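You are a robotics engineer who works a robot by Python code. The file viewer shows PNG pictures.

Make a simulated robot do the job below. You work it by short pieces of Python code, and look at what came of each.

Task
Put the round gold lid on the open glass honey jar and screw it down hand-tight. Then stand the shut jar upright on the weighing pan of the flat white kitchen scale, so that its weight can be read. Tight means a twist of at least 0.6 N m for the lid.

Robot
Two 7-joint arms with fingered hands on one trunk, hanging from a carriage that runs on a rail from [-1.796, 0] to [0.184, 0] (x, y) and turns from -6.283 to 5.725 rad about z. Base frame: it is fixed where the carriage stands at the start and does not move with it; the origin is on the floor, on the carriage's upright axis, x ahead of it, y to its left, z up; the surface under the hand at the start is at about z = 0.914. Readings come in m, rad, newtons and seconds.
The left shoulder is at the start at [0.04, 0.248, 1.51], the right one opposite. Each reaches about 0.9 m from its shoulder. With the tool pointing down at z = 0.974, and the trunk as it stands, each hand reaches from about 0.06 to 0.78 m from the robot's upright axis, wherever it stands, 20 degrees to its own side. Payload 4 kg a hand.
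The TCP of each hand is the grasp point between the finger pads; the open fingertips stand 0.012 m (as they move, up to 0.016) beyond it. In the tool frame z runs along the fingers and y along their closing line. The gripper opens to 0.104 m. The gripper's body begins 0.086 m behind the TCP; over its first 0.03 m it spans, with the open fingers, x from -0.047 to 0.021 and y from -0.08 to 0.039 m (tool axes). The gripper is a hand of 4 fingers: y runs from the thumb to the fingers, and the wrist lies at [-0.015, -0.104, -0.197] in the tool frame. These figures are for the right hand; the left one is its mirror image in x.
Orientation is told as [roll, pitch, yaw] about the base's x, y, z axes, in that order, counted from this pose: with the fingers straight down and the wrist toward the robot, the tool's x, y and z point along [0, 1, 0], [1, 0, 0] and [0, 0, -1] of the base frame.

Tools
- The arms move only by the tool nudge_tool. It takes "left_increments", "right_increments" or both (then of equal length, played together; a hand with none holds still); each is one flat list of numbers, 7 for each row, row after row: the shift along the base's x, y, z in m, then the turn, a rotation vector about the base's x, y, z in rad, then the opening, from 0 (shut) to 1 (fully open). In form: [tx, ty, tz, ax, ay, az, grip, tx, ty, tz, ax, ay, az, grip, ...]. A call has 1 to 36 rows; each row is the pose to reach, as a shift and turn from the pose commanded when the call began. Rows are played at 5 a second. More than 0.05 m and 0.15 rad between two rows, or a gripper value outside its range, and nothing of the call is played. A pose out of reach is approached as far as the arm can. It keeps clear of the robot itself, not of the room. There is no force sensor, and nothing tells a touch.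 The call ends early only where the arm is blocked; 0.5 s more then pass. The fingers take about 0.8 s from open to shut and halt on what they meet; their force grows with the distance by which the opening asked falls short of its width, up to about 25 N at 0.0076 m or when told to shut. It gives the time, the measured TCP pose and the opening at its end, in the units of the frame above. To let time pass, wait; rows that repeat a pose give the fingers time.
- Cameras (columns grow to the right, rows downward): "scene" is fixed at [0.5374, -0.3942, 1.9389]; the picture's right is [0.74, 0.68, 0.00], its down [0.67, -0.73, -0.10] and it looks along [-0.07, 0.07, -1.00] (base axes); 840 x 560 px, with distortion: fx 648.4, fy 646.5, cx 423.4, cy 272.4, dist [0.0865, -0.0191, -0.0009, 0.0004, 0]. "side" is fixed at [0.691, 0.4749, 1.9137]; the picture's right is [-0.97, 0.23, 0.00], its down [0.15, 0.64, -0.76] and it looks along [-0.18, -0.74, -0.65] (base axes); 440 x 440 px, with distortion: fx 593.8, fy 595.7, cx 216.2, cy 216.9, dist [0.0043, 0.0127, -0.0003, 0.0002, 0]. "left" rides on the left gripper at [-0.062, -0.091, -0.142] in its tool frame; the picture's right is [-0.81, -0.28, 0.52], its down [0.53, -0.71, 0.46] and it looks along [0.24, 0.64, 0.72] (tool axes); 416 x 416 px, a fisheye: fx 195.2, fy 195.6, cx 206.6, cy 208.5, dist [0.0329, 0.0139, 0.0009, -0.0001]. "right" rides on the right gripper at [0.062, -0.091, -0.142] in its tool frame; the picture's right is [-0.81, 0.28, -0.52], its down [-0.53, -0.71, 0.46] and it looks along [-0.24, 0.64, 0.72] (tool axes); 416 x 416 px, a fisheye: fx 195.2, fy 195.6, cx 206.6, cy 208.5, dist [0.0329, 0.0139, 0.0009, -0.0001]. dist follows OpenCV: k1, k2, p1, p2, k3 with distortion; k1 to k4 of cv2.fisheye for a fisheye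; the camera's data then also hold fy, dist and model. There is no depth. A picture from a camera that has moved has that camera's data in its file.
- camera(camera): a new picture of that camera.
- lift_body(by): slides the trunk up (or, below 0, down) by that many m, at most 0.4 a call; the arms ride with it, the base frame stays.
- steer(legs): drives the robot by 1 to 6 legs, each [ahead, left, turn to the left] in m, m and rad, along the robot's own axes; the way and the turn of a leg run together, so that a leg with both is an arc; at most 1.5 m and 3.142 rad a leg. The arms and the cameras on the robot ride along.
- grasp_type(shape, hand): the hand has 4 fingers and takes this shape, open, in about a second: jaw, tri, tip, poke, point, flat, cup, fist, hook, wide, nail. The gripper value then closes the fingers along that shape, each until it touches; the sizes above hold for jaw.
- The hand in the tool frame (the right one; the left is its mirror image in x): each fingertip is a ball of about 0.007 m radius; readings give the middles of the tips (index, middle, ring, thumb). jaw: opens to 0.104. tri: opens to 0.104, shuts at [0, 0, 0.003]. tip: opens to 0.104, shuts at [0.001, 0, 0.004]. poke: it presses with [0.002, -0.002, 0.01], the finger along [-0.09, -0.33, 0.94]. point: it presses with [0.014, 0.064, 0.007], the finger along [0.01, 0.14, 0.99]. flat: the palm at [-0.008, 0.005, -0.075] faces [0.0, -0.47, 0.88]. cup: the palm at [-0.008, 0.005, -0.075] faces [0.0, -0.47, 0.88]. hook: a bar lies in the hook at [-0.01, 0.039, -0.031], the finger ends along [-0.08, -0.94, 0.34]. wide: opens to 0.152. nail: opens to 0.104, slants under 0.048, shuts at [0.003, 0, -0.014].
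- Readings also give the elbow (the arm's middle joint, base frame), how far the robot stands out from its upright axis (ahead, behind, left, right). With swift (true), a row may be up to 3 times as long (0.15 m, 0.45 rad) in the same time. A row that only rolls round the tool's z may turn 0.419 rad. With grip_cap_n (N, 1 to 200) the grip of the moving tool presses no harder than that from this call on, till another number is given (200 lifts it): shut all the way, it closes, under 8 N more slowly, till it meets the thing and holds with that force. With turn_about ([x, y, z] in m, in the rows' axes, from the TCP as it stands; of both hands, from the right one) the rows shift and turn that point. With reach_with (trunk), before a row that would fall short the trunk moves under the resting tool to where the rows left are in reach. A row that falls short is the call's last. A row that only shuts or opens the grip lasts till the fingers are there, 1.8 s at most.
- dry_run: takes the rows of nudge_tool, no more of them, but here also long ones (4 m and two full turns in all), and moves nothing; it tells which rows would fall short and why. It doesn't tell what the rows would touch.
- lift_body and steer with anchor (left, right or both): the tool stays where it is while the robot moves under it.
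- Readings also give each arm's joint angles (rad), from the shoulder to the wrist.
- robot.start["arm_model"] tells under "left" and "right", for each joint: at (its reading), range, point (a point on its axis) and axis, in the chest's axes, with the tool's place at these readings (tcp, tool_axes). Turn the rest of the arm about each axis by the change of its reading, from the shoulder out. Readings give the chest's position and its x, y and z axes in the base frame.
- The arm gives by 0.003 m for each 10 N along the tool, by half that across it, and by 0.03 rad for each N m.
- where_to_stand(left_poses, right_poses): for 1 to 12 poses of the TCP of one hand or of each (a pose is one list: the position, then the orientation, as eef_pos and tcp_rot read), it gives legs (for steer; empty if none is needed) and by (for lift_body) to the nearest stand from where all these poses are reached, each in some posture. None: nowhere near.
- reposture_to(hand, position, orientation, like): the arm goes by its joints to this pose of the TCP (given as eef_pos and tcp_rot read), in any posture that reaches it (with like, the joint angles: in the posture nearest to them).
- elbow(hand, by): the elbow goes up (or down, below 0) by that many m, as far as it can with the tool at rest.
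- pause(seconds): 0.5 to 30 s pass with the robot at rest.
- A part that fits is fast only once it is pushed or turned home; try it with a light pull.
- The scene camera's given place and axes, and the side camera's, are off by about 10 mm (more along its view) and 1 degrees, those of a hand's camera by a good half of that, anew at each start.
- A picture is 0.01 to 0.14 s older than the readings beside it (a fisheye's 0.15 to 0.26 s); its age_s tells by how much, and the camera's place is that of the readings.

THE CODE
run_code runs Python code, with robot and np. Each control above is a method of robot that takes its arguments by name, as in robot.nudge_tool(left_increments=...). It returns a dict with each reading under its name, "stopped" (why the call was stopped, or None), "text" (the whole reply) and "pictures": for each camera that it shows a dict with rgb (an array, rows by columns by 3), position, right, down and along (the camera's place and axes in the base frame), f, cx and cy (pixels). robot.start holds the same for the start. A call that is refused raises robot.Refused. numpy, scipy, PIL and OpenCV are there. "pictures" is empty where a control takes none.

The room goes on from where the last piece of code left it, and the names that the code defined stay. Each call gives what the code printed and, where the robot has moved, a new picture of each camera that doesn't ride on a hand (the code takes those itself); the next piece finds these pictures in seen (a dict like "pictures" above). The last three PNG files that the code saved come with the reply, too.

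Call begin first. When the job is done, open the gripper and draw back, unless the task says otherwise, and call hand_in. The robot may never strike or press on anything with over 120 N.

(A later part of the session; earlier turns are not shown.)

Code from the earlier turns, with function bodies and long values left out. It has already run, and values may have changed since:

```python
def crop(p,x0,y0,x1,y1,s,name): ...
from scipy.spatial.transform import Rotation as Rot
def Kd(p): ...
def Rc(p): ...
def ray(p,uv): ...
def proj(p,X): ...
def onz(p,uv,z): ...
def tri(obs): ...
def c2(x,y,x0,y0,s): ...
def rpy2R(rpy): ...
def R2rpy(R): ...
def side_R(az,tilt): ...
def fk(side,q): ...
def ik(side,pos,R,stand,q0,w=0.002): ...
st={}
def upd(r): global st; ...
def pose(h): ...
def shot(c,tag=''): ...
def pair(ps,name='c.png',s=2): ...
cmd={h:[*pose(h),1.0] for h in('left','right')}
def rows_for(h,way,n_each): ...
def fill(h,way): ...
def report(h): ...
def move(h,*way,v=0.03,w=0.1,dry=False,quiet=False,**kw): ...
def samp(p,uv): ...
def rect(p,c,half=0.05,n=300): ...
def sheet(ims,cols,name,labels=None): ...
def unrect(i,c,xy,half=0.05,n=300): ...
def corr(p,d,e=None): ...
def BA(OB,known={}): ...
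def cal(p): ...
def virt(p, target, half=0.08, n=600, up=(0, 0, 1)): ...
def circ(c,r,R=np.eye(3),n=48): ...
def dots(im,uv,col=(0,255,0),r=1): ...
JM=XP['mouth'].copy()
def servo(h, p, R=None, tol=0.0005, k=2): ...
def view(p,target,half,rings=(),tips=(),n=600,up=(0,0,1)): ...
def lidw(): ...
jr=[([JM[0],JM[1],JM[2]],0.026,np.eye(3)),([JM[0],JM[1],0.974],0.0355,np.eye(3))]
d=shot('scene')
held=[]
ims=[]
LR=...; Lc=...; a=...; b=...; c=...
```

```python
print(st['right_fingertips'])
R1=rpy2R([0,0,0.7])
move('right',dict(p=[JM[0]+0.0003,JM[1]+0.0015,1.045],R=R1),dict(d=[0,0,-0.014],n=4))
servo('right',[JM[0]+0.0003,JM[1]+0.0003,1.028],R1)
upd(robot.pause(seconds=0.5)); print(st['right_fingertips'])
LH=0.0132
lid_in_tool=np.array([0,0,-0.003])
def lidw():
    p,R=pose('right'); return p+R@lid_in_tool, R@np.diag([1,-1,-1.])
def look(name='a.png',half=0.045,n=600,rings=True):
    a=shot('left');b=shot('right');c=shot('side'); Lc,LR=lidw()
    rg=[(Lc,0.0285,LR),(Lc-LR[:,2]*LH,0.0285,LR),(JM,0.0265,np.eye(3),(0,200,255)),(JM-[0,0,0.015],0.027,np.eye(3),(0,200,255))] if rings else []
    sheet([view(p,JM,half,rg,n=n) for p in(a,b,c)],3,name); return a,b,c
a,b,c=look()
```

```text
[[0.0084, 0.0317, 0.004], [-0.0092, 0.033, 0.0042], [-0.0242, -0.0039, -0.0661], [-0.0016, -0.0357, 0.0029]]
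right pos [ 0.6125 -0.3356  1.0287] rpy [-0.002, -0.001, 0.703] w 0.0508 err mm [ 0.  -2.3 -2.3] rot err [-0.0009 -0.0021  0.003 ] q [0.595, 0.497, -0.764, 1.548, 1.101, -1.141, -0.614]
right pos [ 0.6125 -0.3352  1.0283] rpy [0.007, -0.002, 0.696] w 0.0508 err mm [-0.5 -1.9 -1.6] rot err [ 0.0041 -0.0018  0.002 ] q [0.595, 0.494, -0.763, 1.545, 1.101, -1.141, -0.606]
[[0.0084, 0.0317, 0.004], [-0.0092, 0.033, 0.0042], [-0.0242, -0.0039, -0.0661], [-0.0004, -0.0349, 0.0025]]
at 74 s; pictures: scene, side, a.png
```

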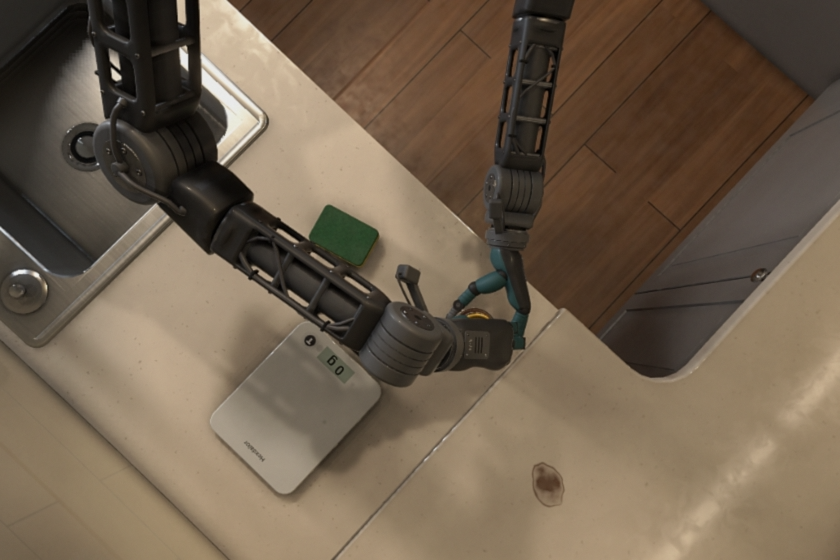

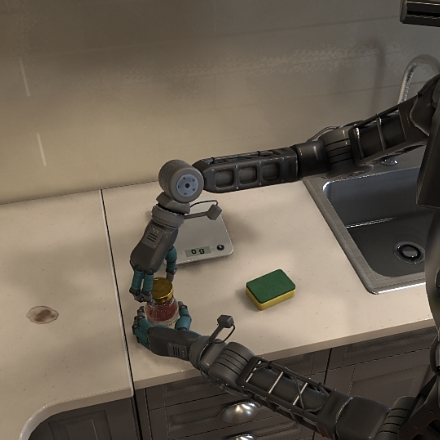

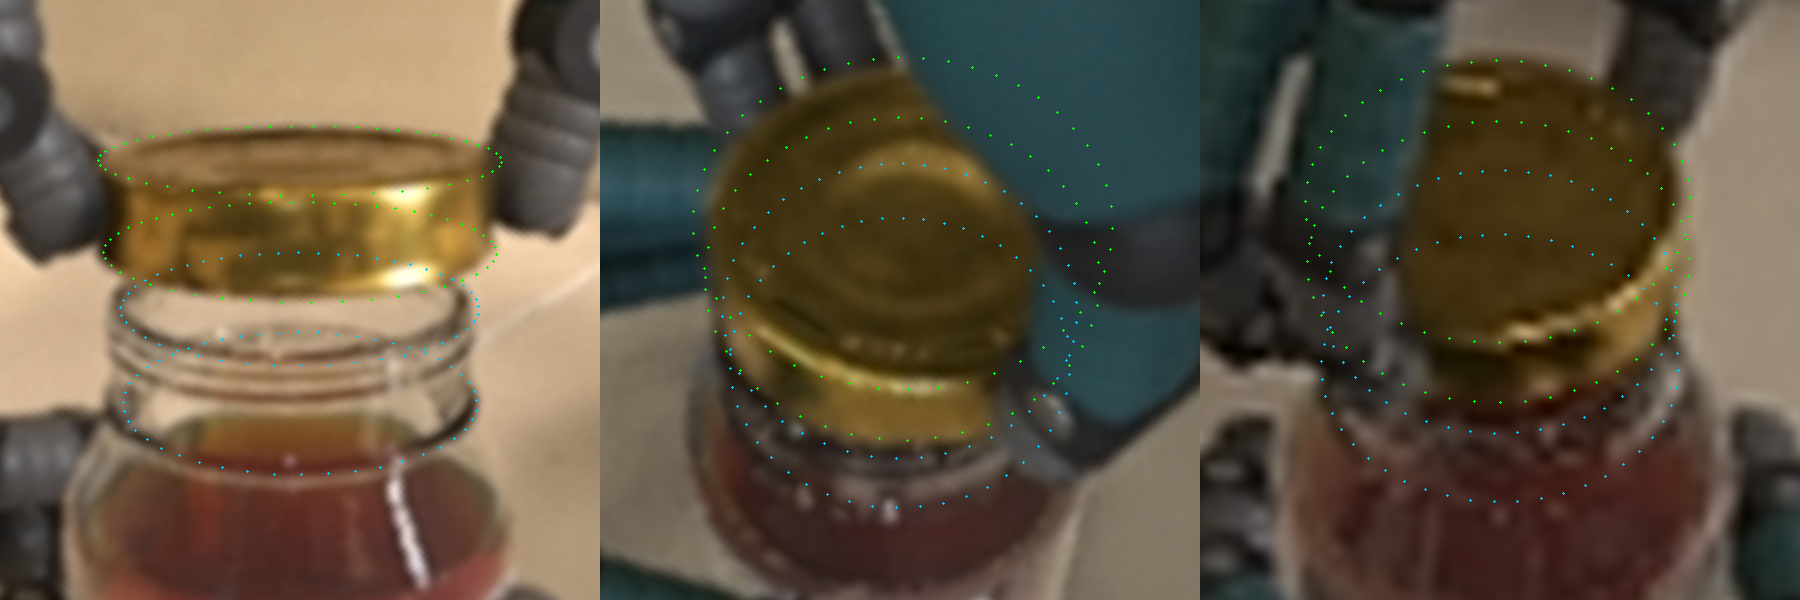

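```python
move('right',dict(d=[-0.0002,0.0018,-0.004],n=3))
upd(robot.pause(seconds=0.5)); report('right')
lid_in_tool=rpy2R([0,0,0.7]).T@np.array([0.0003,-0.0012,0.003])
a,b,c=look()
look('b.png',rings=False)
```

```text
right pos [ 0.6122 -0.3345  1.024 ] rpy [0.009, -0.002, 0.696] w 0.0508 err mm [-0.6 -3.  -1.9] rot err [ 0.0057 -0.0005  0.002 ] q [0.59, 0.49, -0.766, 1.539, 1.098, -1.134, -0.609]
right pos [ 0.6123 -0.3346  1.0242] rpy [0.007, -0.002, 0.696] w 0.0508 err mm [-0.5 -3.1 -1.7] rot err [ 0.0041 -0.0018  0.002 ] q [0.592, 0.49, -0.766, 1.539, 1.098, -1.134, -0.609]
at 75 s; pictures: scene, side, a.png, b.png
```

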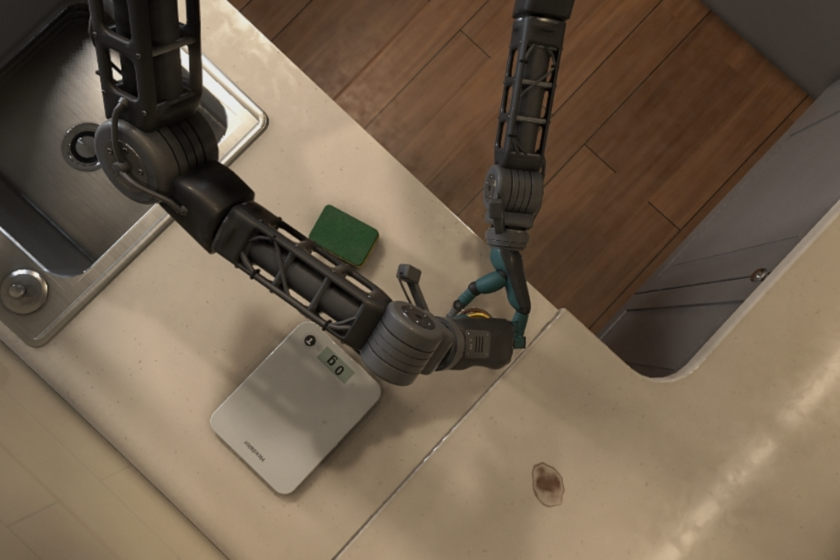

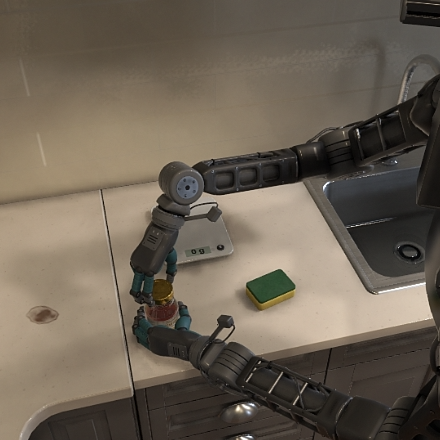

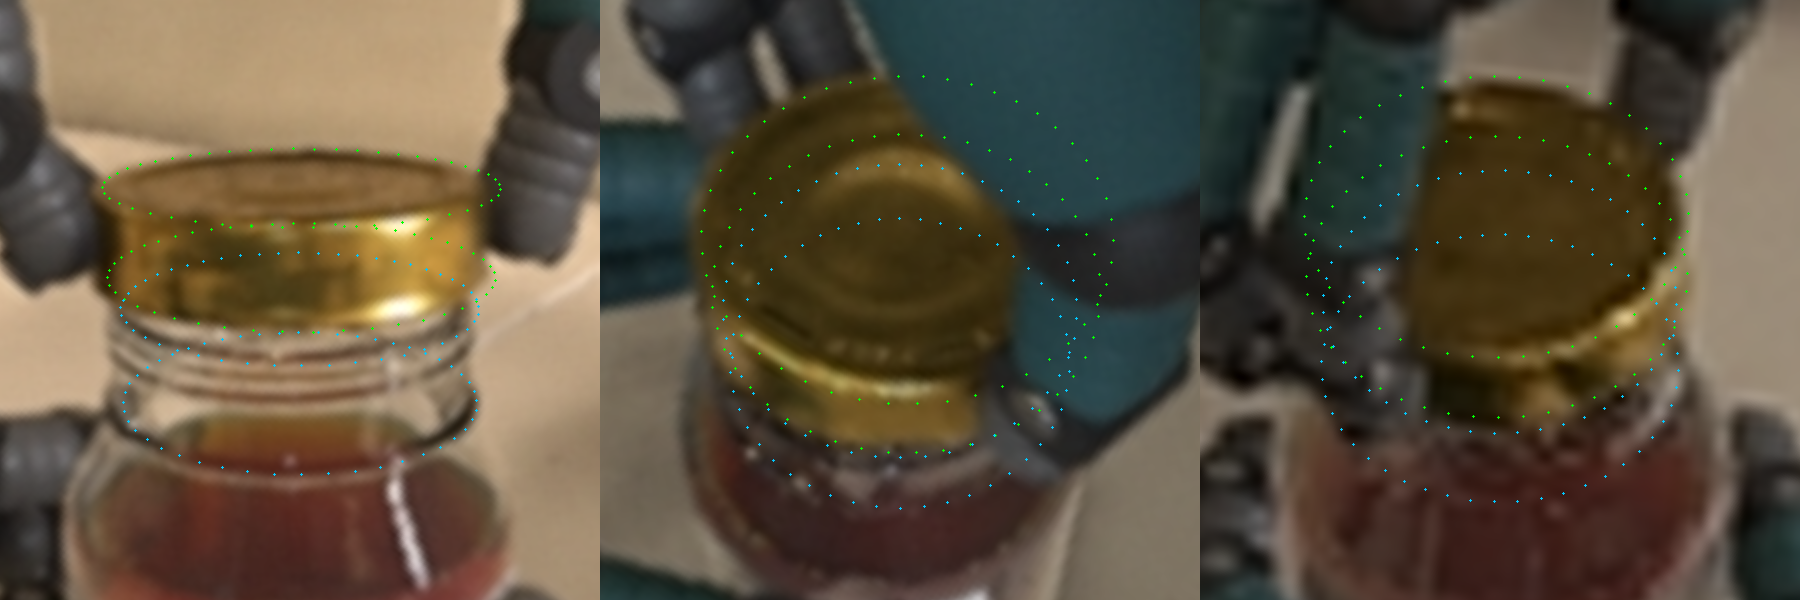

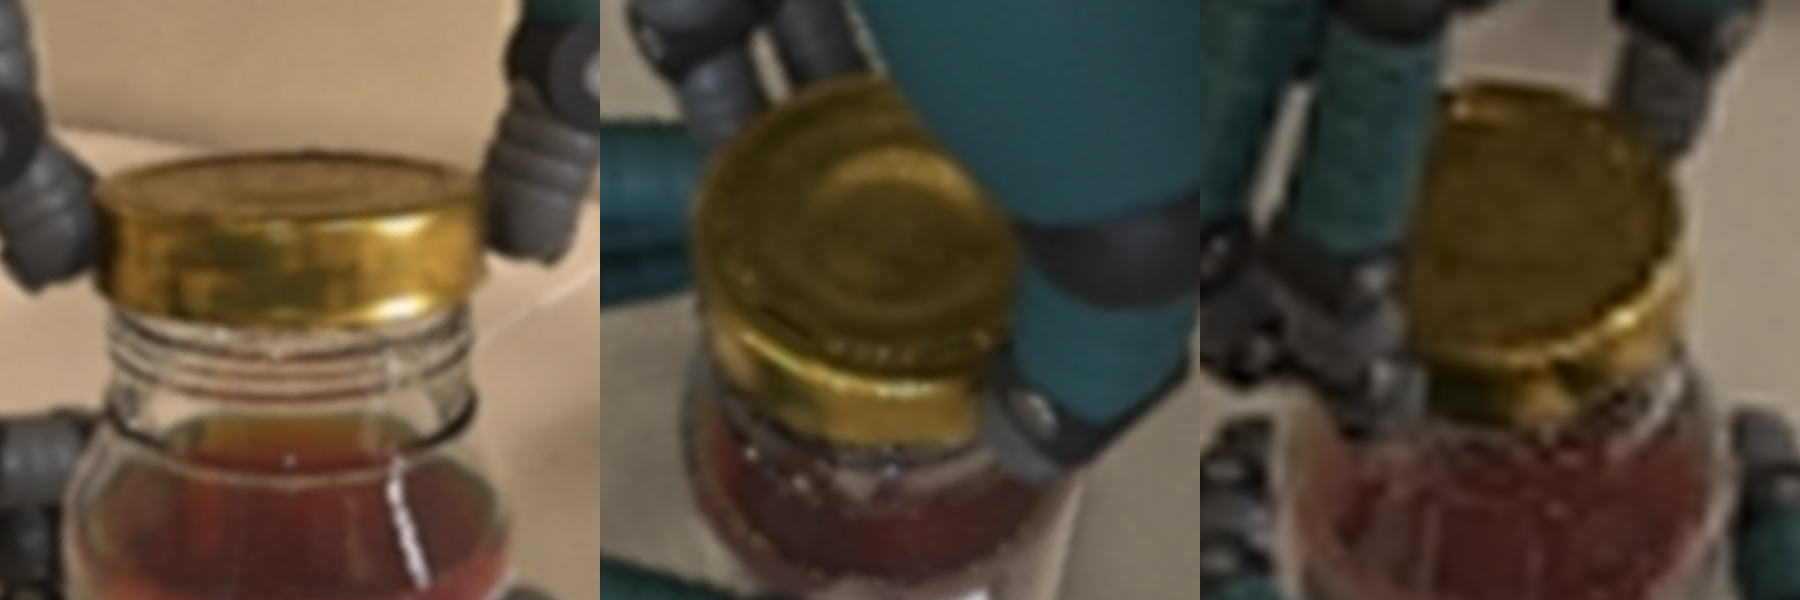

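```python
move('right',dict(R=Rot.from_rotvec(np.array([0.57,-0.82,0])*0.016).as_matrix()@cmd['right'][1],n=2))
ims=[]
for k in range(6):
    move('right',dict(d=[0,0,-0.002],n=2),quiet=True); upd(robot.pause(seconds=0.5)); report('right'); print('   ',st['right_fingertips'], st['left_eef_pos'])
    a=shot('left'); ims.append(view(a,JM,0.045,[(JM,0.0265,np.eye(3),(0,200,255))],n=500))
    if pose('right')[0][2]-cmd['right'][0][2]>0.0003: break
sheet(ims,3,'a.png',range(len(ims)))
```

```text
right pos [ 0.6128 -0.3332  1.0235] rpy [0.009, -0.014, 0.694] w 0.0511 err mm [ 0.  -1.7 -2.4] rot err [0.0042 0.0034 0.0001] q [0.583, 0.496, -0.759, 1.543, 1.108, -1.124, -0.618]
right pos [ 0.6133 -0.3349  1.0237] rpy [0.009, -0.014, 0.694] w 0.051 err mm [ 0.5 -3.4 -0.2] rot err [0.0042 0.0034 0.0001] q [0.583, 0.494, -0.761, 1.539, 1.107, -1.122, -0.621]
    [[0.0084, 0.0317, 0.004], [-0.0092, 0.033, 0.0042], [-0.0242, -0.0039, -0.0661], [-0.0006, -0.0345, 0.002]] [0.613, -0.3354, 0.9624]
right pos [ 0.6127 -0.3336  1.0212] rpy [0.009, -0.012, 0.692] w 0.051 err mm [-0.1 -2.1 -0.7] rot err [ 0.0029  0.0049 -0.0019] q [0.583, 0.489, -0.763, 1.532, 1.105, -1.121, -0.623]
    [[0.0084, 0.0317, 0.004], [-0.0092, 0.033, 0.0042], [-0.0242, -0.0039, -0.0661], [-0.0006, -0.0345, 0.002]] [0.6129, -0.3355, 0.9624]
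right pos [ 0.6135 -0.3317  1.019 ] rpy [0.008, -0.014, 0.693] w 0.0509 err mm [ 0.7 -0.2 -0.9] rot err [ 0.0034  0.0027 -0.001 ] q [0.579, 0.487, -0.763, 1.527, 1.105, -1.115, -0.627]
    [[0.0084, 0.0317, 0.004], [-0.0092, 0.033, 0.0042], [-0.0242, -0.0039, -0.0661], [-0.0006, -0.0345, 0.002]] [0.6129, -0.3355, 0.9624]
right pos [ 0.6141 -0.3322  1.0176] rpy [0.008, -0.014, 0.693] w 0.0509 err mm [ 1.3 -0.7 -0.3] rot err [ 0.0034  0.0027 -0.001 ] q [0.579, 0.487, -0.763, 1.525, 1.107, -1.114, -0.63]
    [[0.0084, 0.0317, 0.004], [-0.0092, 0.033, 0.0042], [-0.0242, -0.0039, -0.0661], [-0.0006, -0.0345, 0.002]] [0.6129, -0.3355, 0.9624]
right pos [ 0.6108 -0.3332  1.0171] rpy [0.008, -0.016, 0.693] w 0.0511 err mm [-2.  -1.7  1.2] rot err [ 0.0047  0.0012 -0.001 ] q [0.576, 0.49, -0.763, 1.529, 1.107, -1.11, -0.632]
    [[0.0084, 0.0317, 0.004], [-0.0092, 0.033, 0.0042], [-0.0242, -0.0039, -0.0661], [-0.0006, -0.0345, 0.002]] [0.6129, -0.3356, 0.9624]
at 82 s; pictures: scene, side, a.png
```

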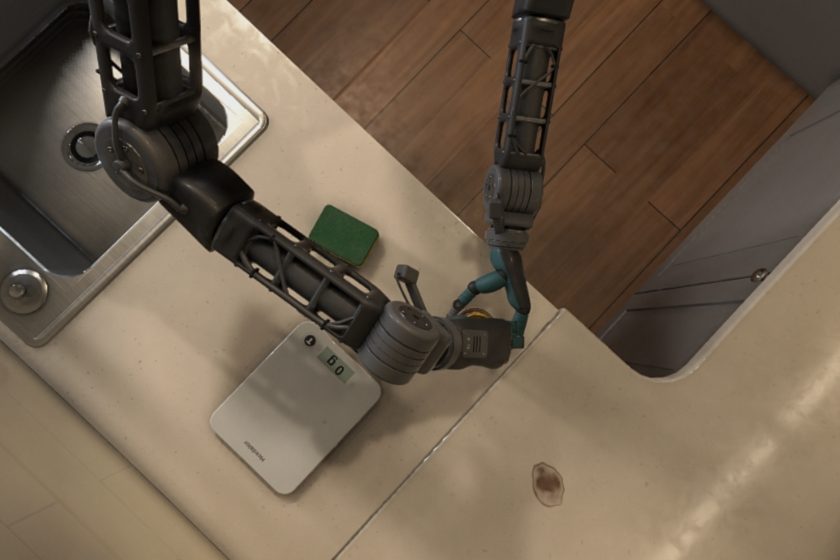

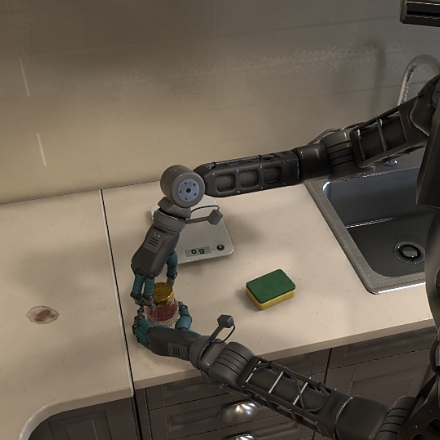

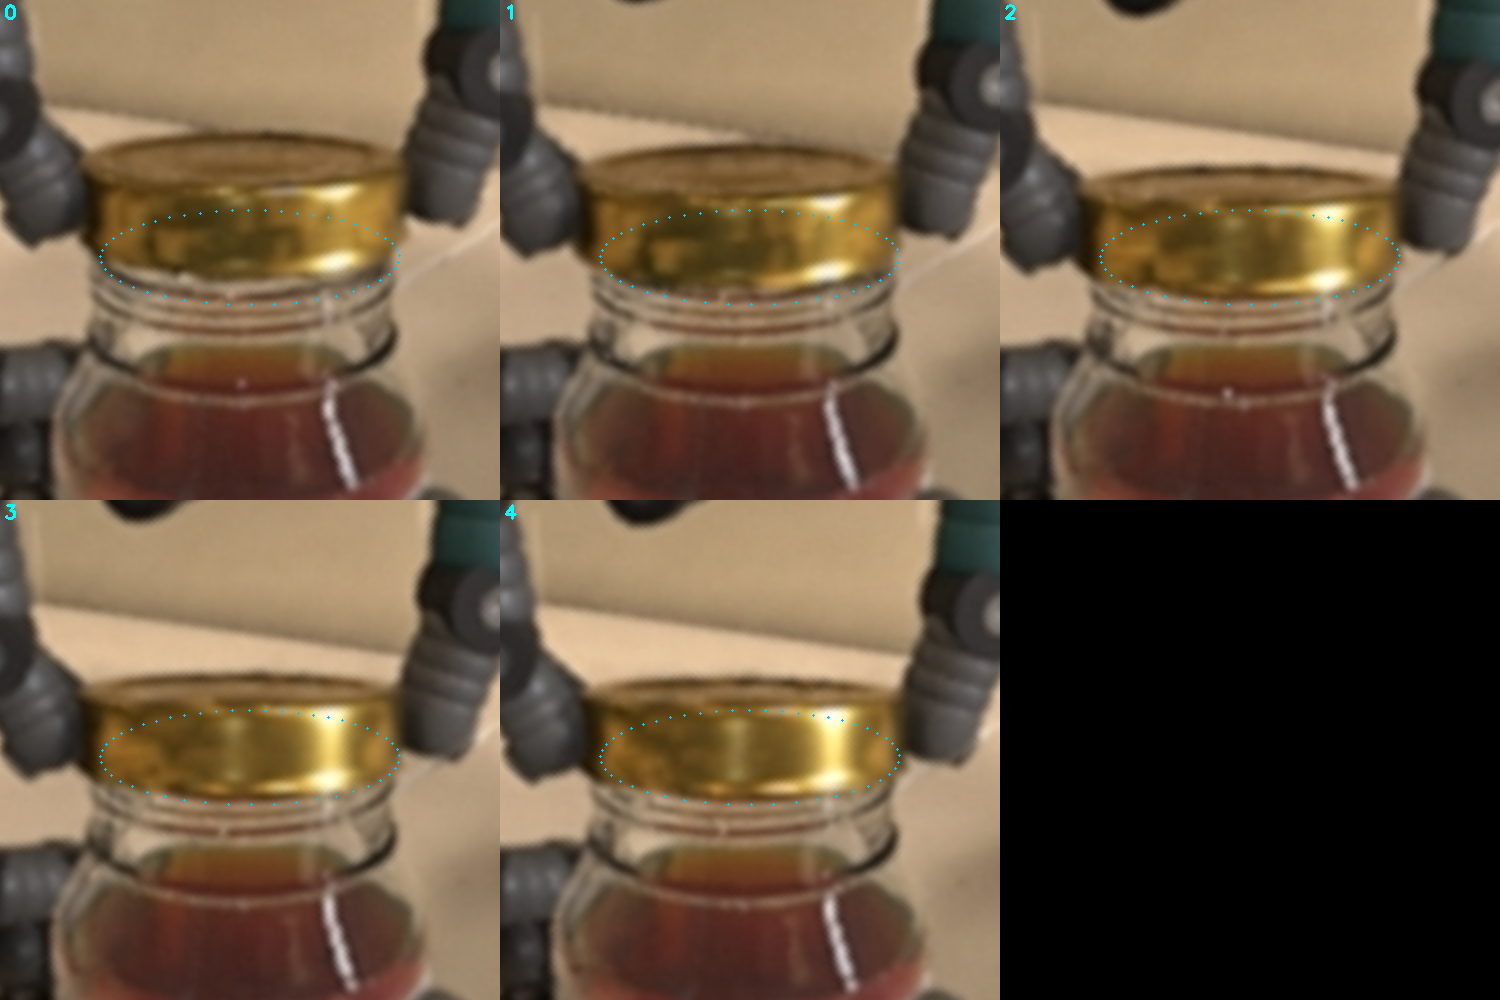

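```python
a,b,c=look(half=0.05); look('b.png',half=0.05,rings=False)
print(st['right_joint angles'])
```

```text
[0.576, 0.49, -0.763, 1.529, 1.107, -1.11, -0.632]
at 82 s; pictures: a.png, b.png
```

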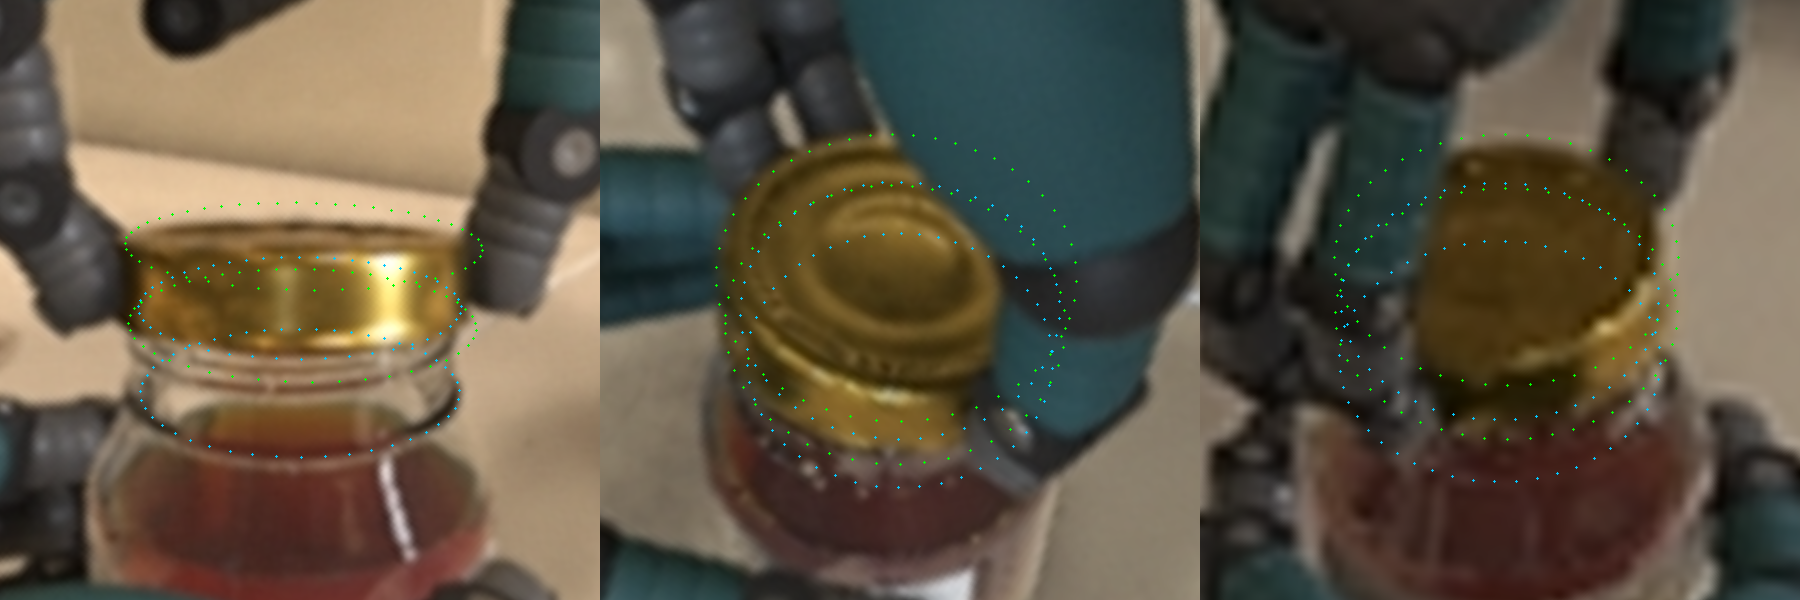

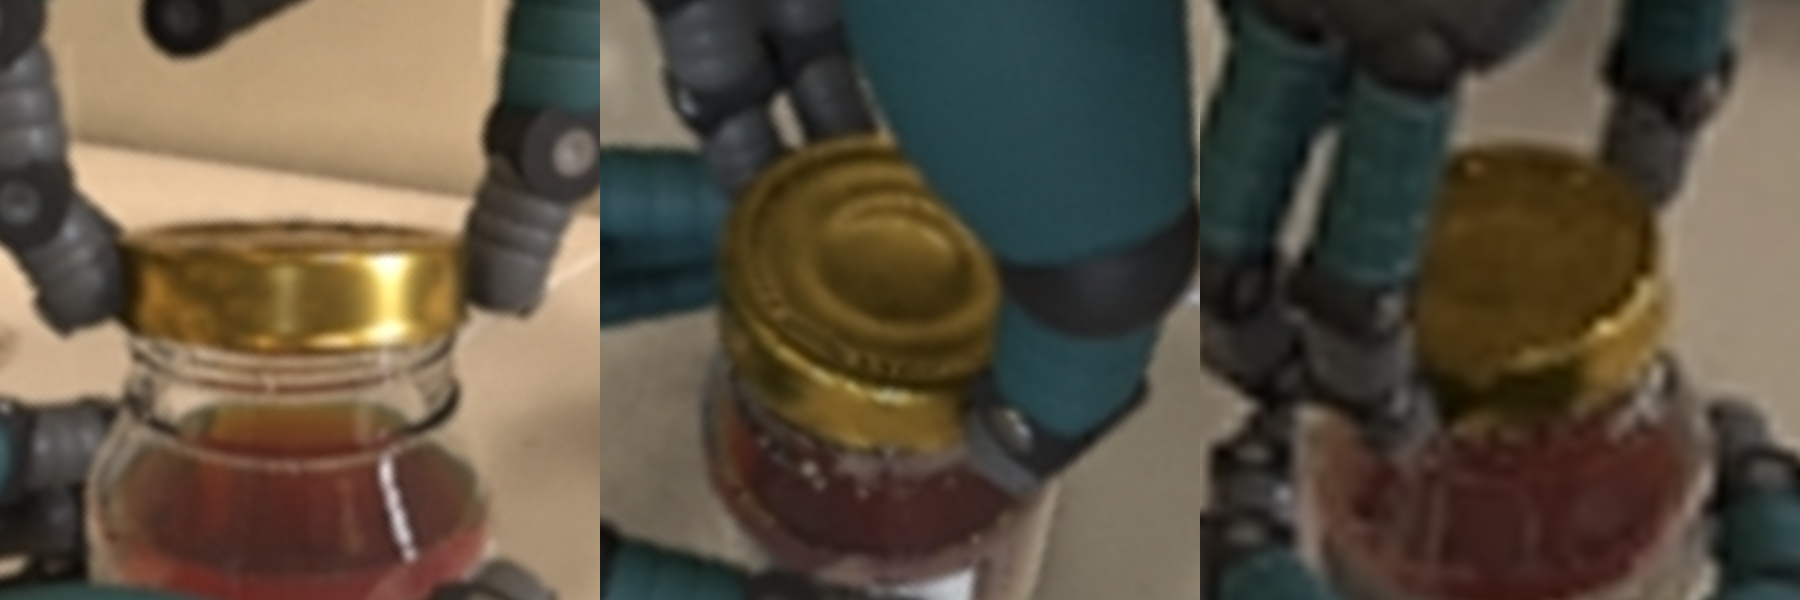

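```python
ims=[]
u=np.array([-0.62,0.78,0])
for k in range(3):
    move('right',dict(d=u*0.001+[0,0,0.0005*(k==0)],n=2),quiet=True); upd(robot.pause(seconds=0.5)); report('right'); print('   ',st['right_fingertips'], st['left_eef_pos'])
    a=shot('left'); ims.append(view(a,JM,0.045,[(JM,0.0265,np.eye(3),(0,200,255))],n=500))
sheet(ims,3,'b.png',range(len(ims)))
a,b,c=look(half=0.05)
```

```text
right pos [ 0.6108 -0.3333  1.0171] rpy [0.007, -0.016, 0.693] w 0.0511 err mm [-1.4 -2.6  0.7] rot err [ 0.004   0.0005 -0.001 ] q [0.576, 0.49, -0.763, 1.529, 1.107, -1.11, -0.632]
    [[0.0084, 0.0317, 0.004], [-0.0092, 0.033, 0.0042], [-0.0242, -0.0039, -0.0661], [-0.0006, -0.0345, 0.002]] [0.6129, -0.3356, 0.9624]
right pos [ 0.6101 -0.3318  1.0139] rpy [0.007, -0.014, 0.693] w 0.0508 err mm [-1.4 -1.9 -2.5] rot err [ 0.0027  0.0021 -0.001 ] q [0.571, 0.49, -0.764, 1.531, 1.101, -1.107, -0.628]
    [[0.0084, 0.0317, 0.004], [-0.0081, 0.0332, 0.0039], [-0.0242, -0.0039, -0.0661], [-0.0006, -0.0345, 0.002]] [0.6128, -0.3354, 0.9624]
right pos [ 0.61   -0.3306  1.0148] rpy [0.007, -0.014, 0.693] w 0.0508 err mm [-0.9 -1.5 -1.6] rot err [ 0.0027  0.0021 -0.001 ] q [0.571, 0.49, -0.766, 1.534, 1.1, -1.107, -0.625]
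    [[0.0084, 0.0317, 0.004], [-0.0081, 0.0332, 0.0039], [-0.0242, -0.0039, -0.0661], [-0.0006, -0.0345, 0.002]] [0.6127, -0.3352, 0.9625]
at 85 s; pictures: scene, side, b.png, a.png
```

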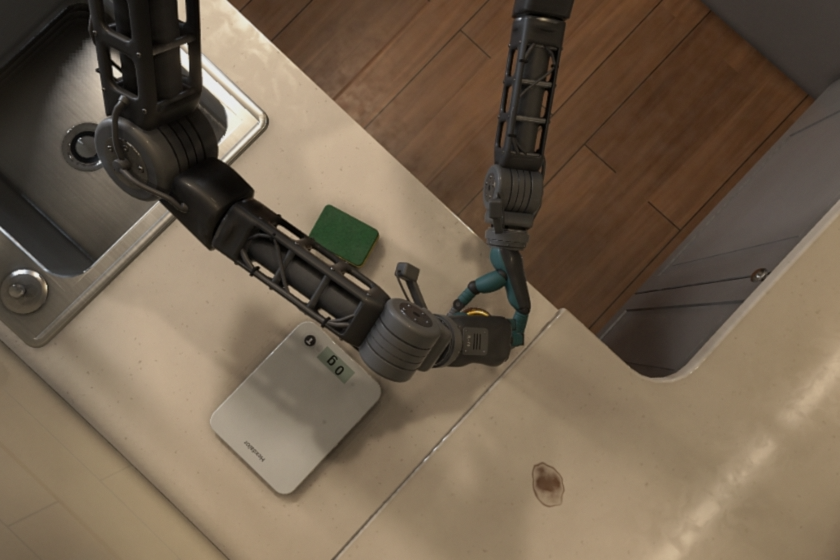

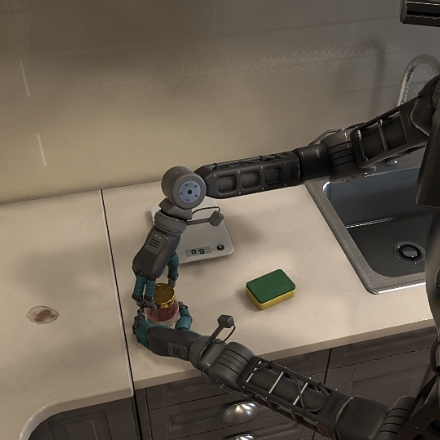

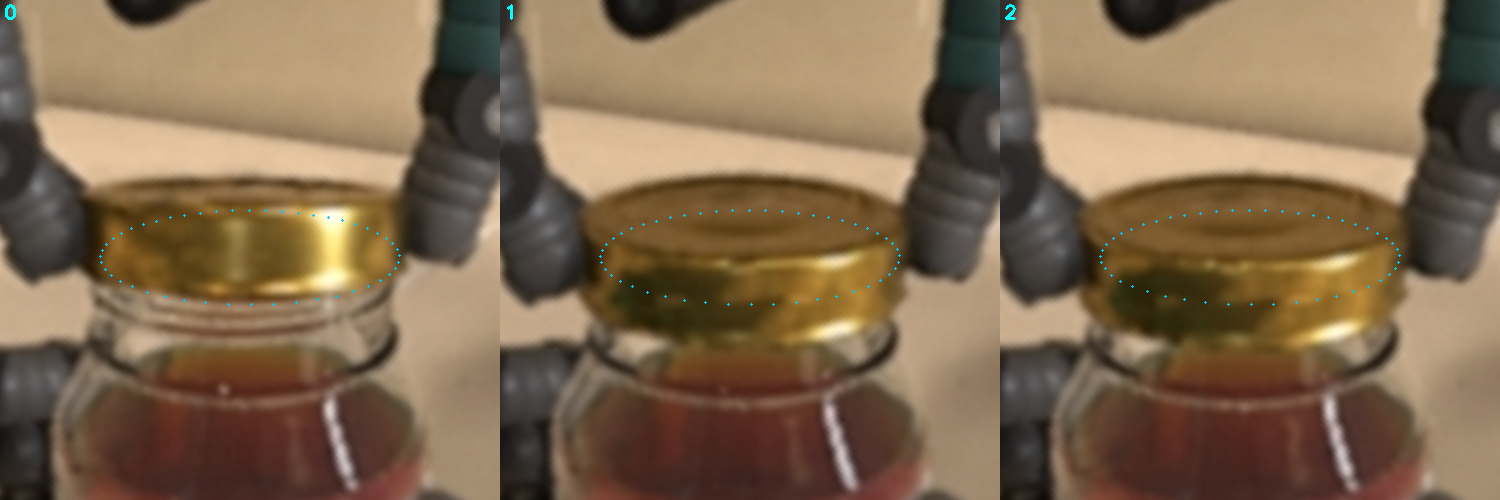

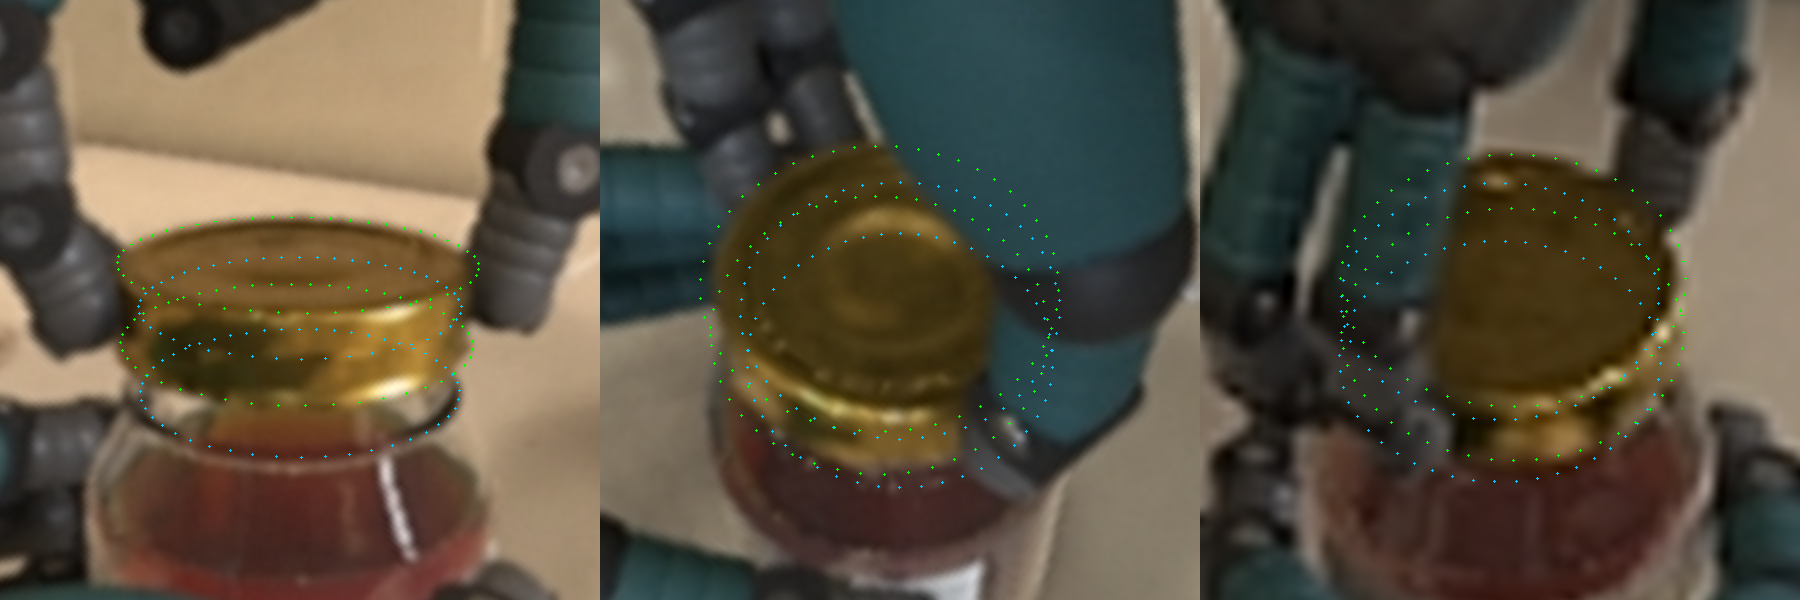

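```python
ims=[]
def lv(n=500):
    a=shot('left'); return view(a,JM-[0,0,0.01],0.045,[(JM-[0,0,0.015],0.027,np.eye(3),(0,200,255))],n=n)
move('right',dict(d=[0.0003,-0.0004,-0.002],n=2),quiet=True); upd(robot.pause(seconds=0.5)); report('right'); ims.append(lv())
move('right',dict(d=[0,0,-0.0015],n=2),quiet=True); upd(robot.pause(seconds=0.5)); report('right'); ims.append(lv())
sheet(ims,2,'a.png',range(len(ims))); print(st['right_fingertips'],st['left_eef_pos'])
```

```text
right pos [ 0.6114 -0.3314  1.0134] rpy [0.007, -0.014, 0.693] w 0.0508 err mm [ 0.2 -1.9 -1. ] rot err [ 0.0027  0.0021 -0.001 ] q [0.571, 0.489, -0.766, 1.531, 1.1, -1.107, -0.628]
right pos [ 0.6115 -0.3313  1.0131] rpy [0.007, -0.014, 0.693] w 0.0504 err mm [ 0.3 -1.8  0.2] rot err [ 0.0027  0.0021 -0.001 ] q [0.569, 0.489, -0.766, 1.531, 1.1, -1.105, -0.628]
[[0.0084, 0.0317, 0.004], [-0.0079, 0.0324, 0.0042], [-0.0242, -0.0039, -0.0661], [-0.0006, -0.0345, 0.002]] [0.6128, -0.3354, 0.9624]
at 87 s; pictures: scene, side, a.png
```

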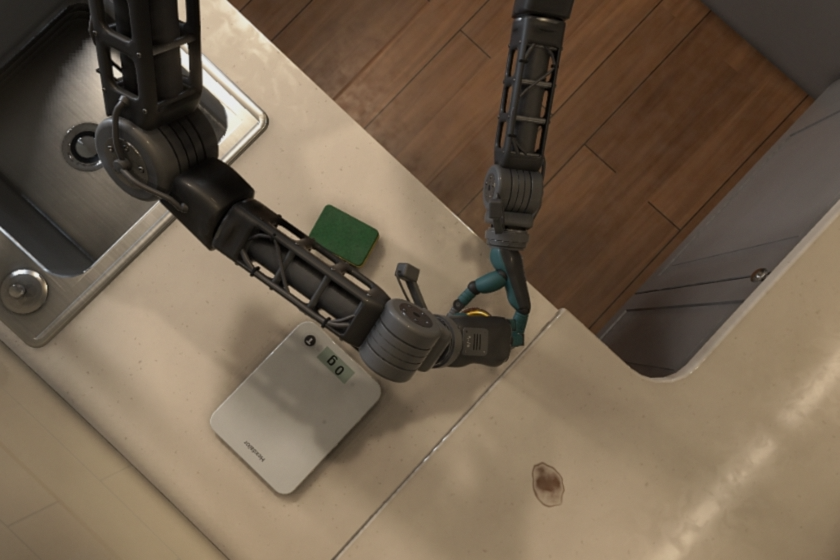

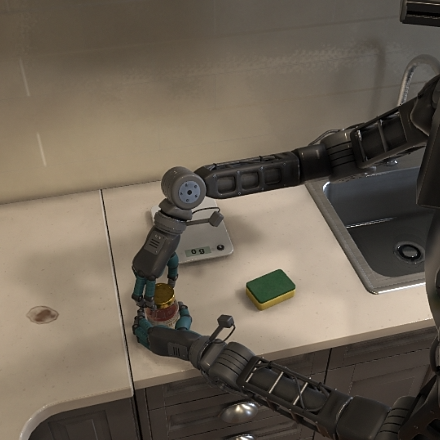

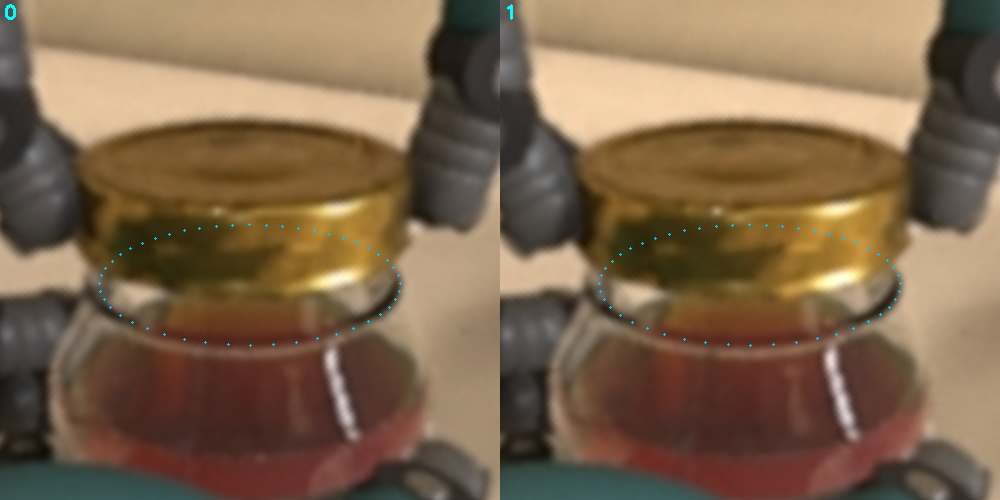

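```python
AX=np.array([JM[0]+0.0003,JM[1]+0.0018])
def turn(ang,dz=0,step=0.08,**kw):
    p,R,g=cmd['right']; n=int(np.ceil(abs(ang)/step-1e-9)); way=[]
    c=np.r_[AX,p[2]]
    for i in range(1,n+1):
        Z=Rot.from_euler('z',ang*i/n).as_matrix()
        way.append(dict(p=c+Z@(p-c)+[0,0,dz*i/n],R=Z@R))
    return move('right',*way,quiet=True,w=0.149,**kw)
def rep2():
    p,R=pose('right'); pl,Rl=pose('left')
    print('yaw cmd %.3f'%R2rpy(cmd['right'][1])[2],'R err',((p-cmd['right'][0])*1e3).round(1),Rot.from_matrix(R@cmd['right'][1].T).as_rotvec().round(3),'z %.4f w %.4f'%(p[2],st['right_width']),'| L err',((pl-cmd['left'][0])*1e3).round(1),Rot.from_matrix(Rl@cmd['left'][1].T).as_rotvec().round(3),'w',st['left_width'])
ims=[]
for k in range(3):
    turn(-0.5,dz=-0.0003); upd(robot.pause(seconds=0.5)); rep2(); print('   ',st['right_fingertips']); ims.append(lv())
sheet(ims,3,'a.png',range(len(ims)))
```

```text
yaw cmd 0.194 R err [-0.1 -1.8  1.6] [0.001 0.    0.003] z 1.0142 w 0.0510 | L err [ 1.2 -1.1 -0.6] [ 0.005 -0.002 -0.004] w 0.0551
    [[0.0091, 0.0311, 0.0042], [-0.0092, 0.0321, 0.0034], [-0.0242, -0.0039, -0.0661], [0.0008, -0.0363, 0.0034]]
yaw cmd -0.306 R err [-0.1 -1.9  0.5] [-0.002 -0.002 -0.   ] z 1.0128 w 0.0503 | L err [ 1.8 -1.4 -0.2] [ 0.001 -0.002 -0.005] w 0.0551
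    [[0.0091, 0.0311, 0.0042], [-0.0092, 0.0321, 0.0034], [-0.0242, -0.0039, -0.0661], [-0.0008, -0.0359, 0.0025]]
yaw cmd -0.806 R err [-0.6 -0.5  0.1] [0.001 0.    0.001] z 1.0121 w 0.0507 | L err [ 2.5 -0.7  0.9] [ 0.001 -0.001 -0.004] w 0.0552
    [[0.0091, 0.0311, 0.0042], [-0.0087, 0.0307, 0.0033], [-0.0242, -0.0039, -0.0661], [0.0001, -0.0363, 0.003]]
at 94 s; pictures: scene, side, a.png
```

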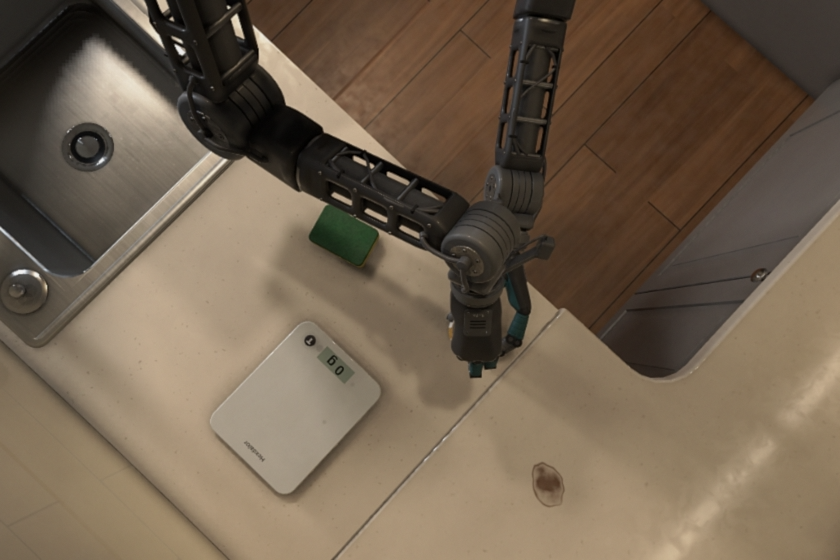

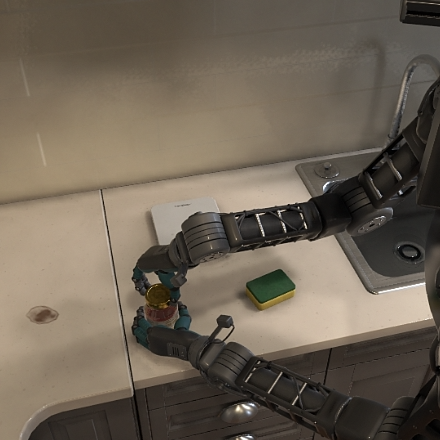

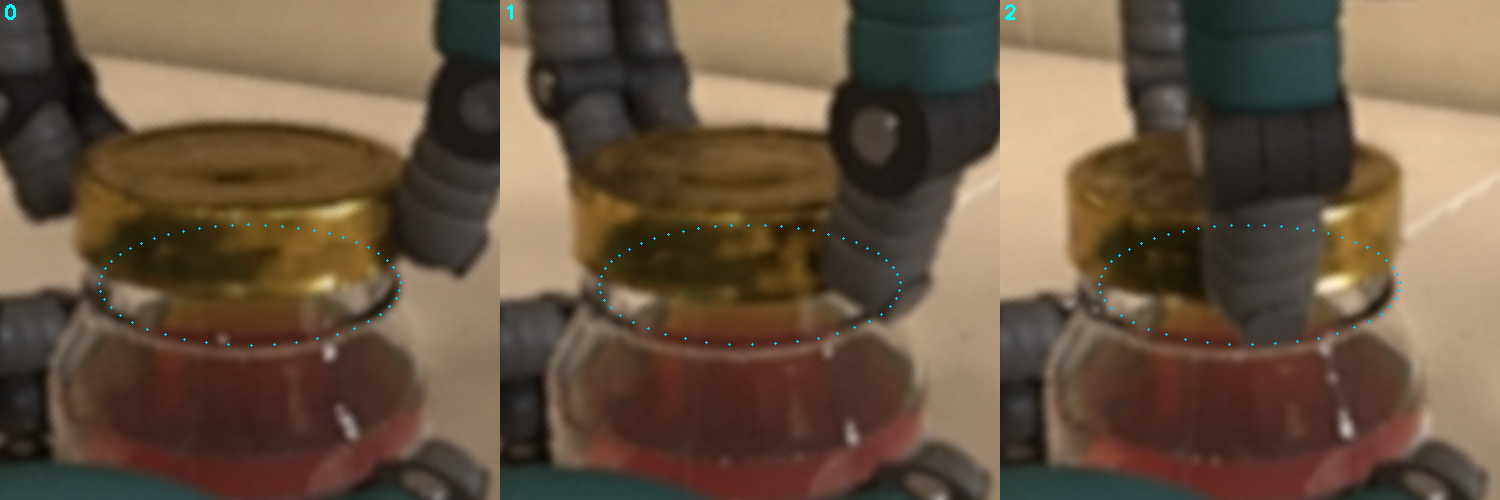

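```python
total=1.5
move('right',dict(d=[0,0,0.001],n=1),quiet=True)
move('right',dict(g=0.75,n=1),dict(n=2))
move('right',dict(p=[0.613,-0.333,1.02],R=rpy2R([0,0,-0.8]),n=2),dict(R=rpy2R([0,0,0.6])),w=0.13)
upd(robot.pause(seconds=0.5)); rep2()
a=shot('left');b=shot('right');c=shot('side')
LT=np.array([0.6125,-0.3345,1.0155])
rg=[(LT,0.028,np.eye(3)),(LT-[0,0,LH],0.028,np.eye(3)),(JM-[0,0,0.015],0.027,np.eye(3),(0,200,255))]
sheet([view(p,JM,0.05,rg) for p in(a,b,c)],3,'a.png')
```

```text
right pos [ 0.6134 -0.3321  1.0127] rpy [0.007, -0.016, -0.806] w 0.0778 err mm [-2.5 -0.6 -0.3] rot err [ 0.0008 -0.0039  0.    ] q [0.363, 0.216, -0.728, 1.698, -0.159, -1.477, 1.028]
right pos [ 0.6119 -0.3353  1.0202] rpy [-0.003, -0.005, 0.6] w 0.0778 err mm [-1.1 -2.3  0.2] rot err [ 0.0003 -0.0058 -0.    ] q [0.602, 0.534, -0.831, 1.571, 1.059, -1.049, -0.475]
yaw cmd 0.600 R err [-1.2 -2.4  0.1] [ 0.002 -0.005 -0.002] z 1.0201 w 0.0778 | L err [ 1.8 -0.7 -0.3] [ 0.003 -0.002 -0.004] w 0.0552
at 100 s; pictures: scene, side, a.png
```

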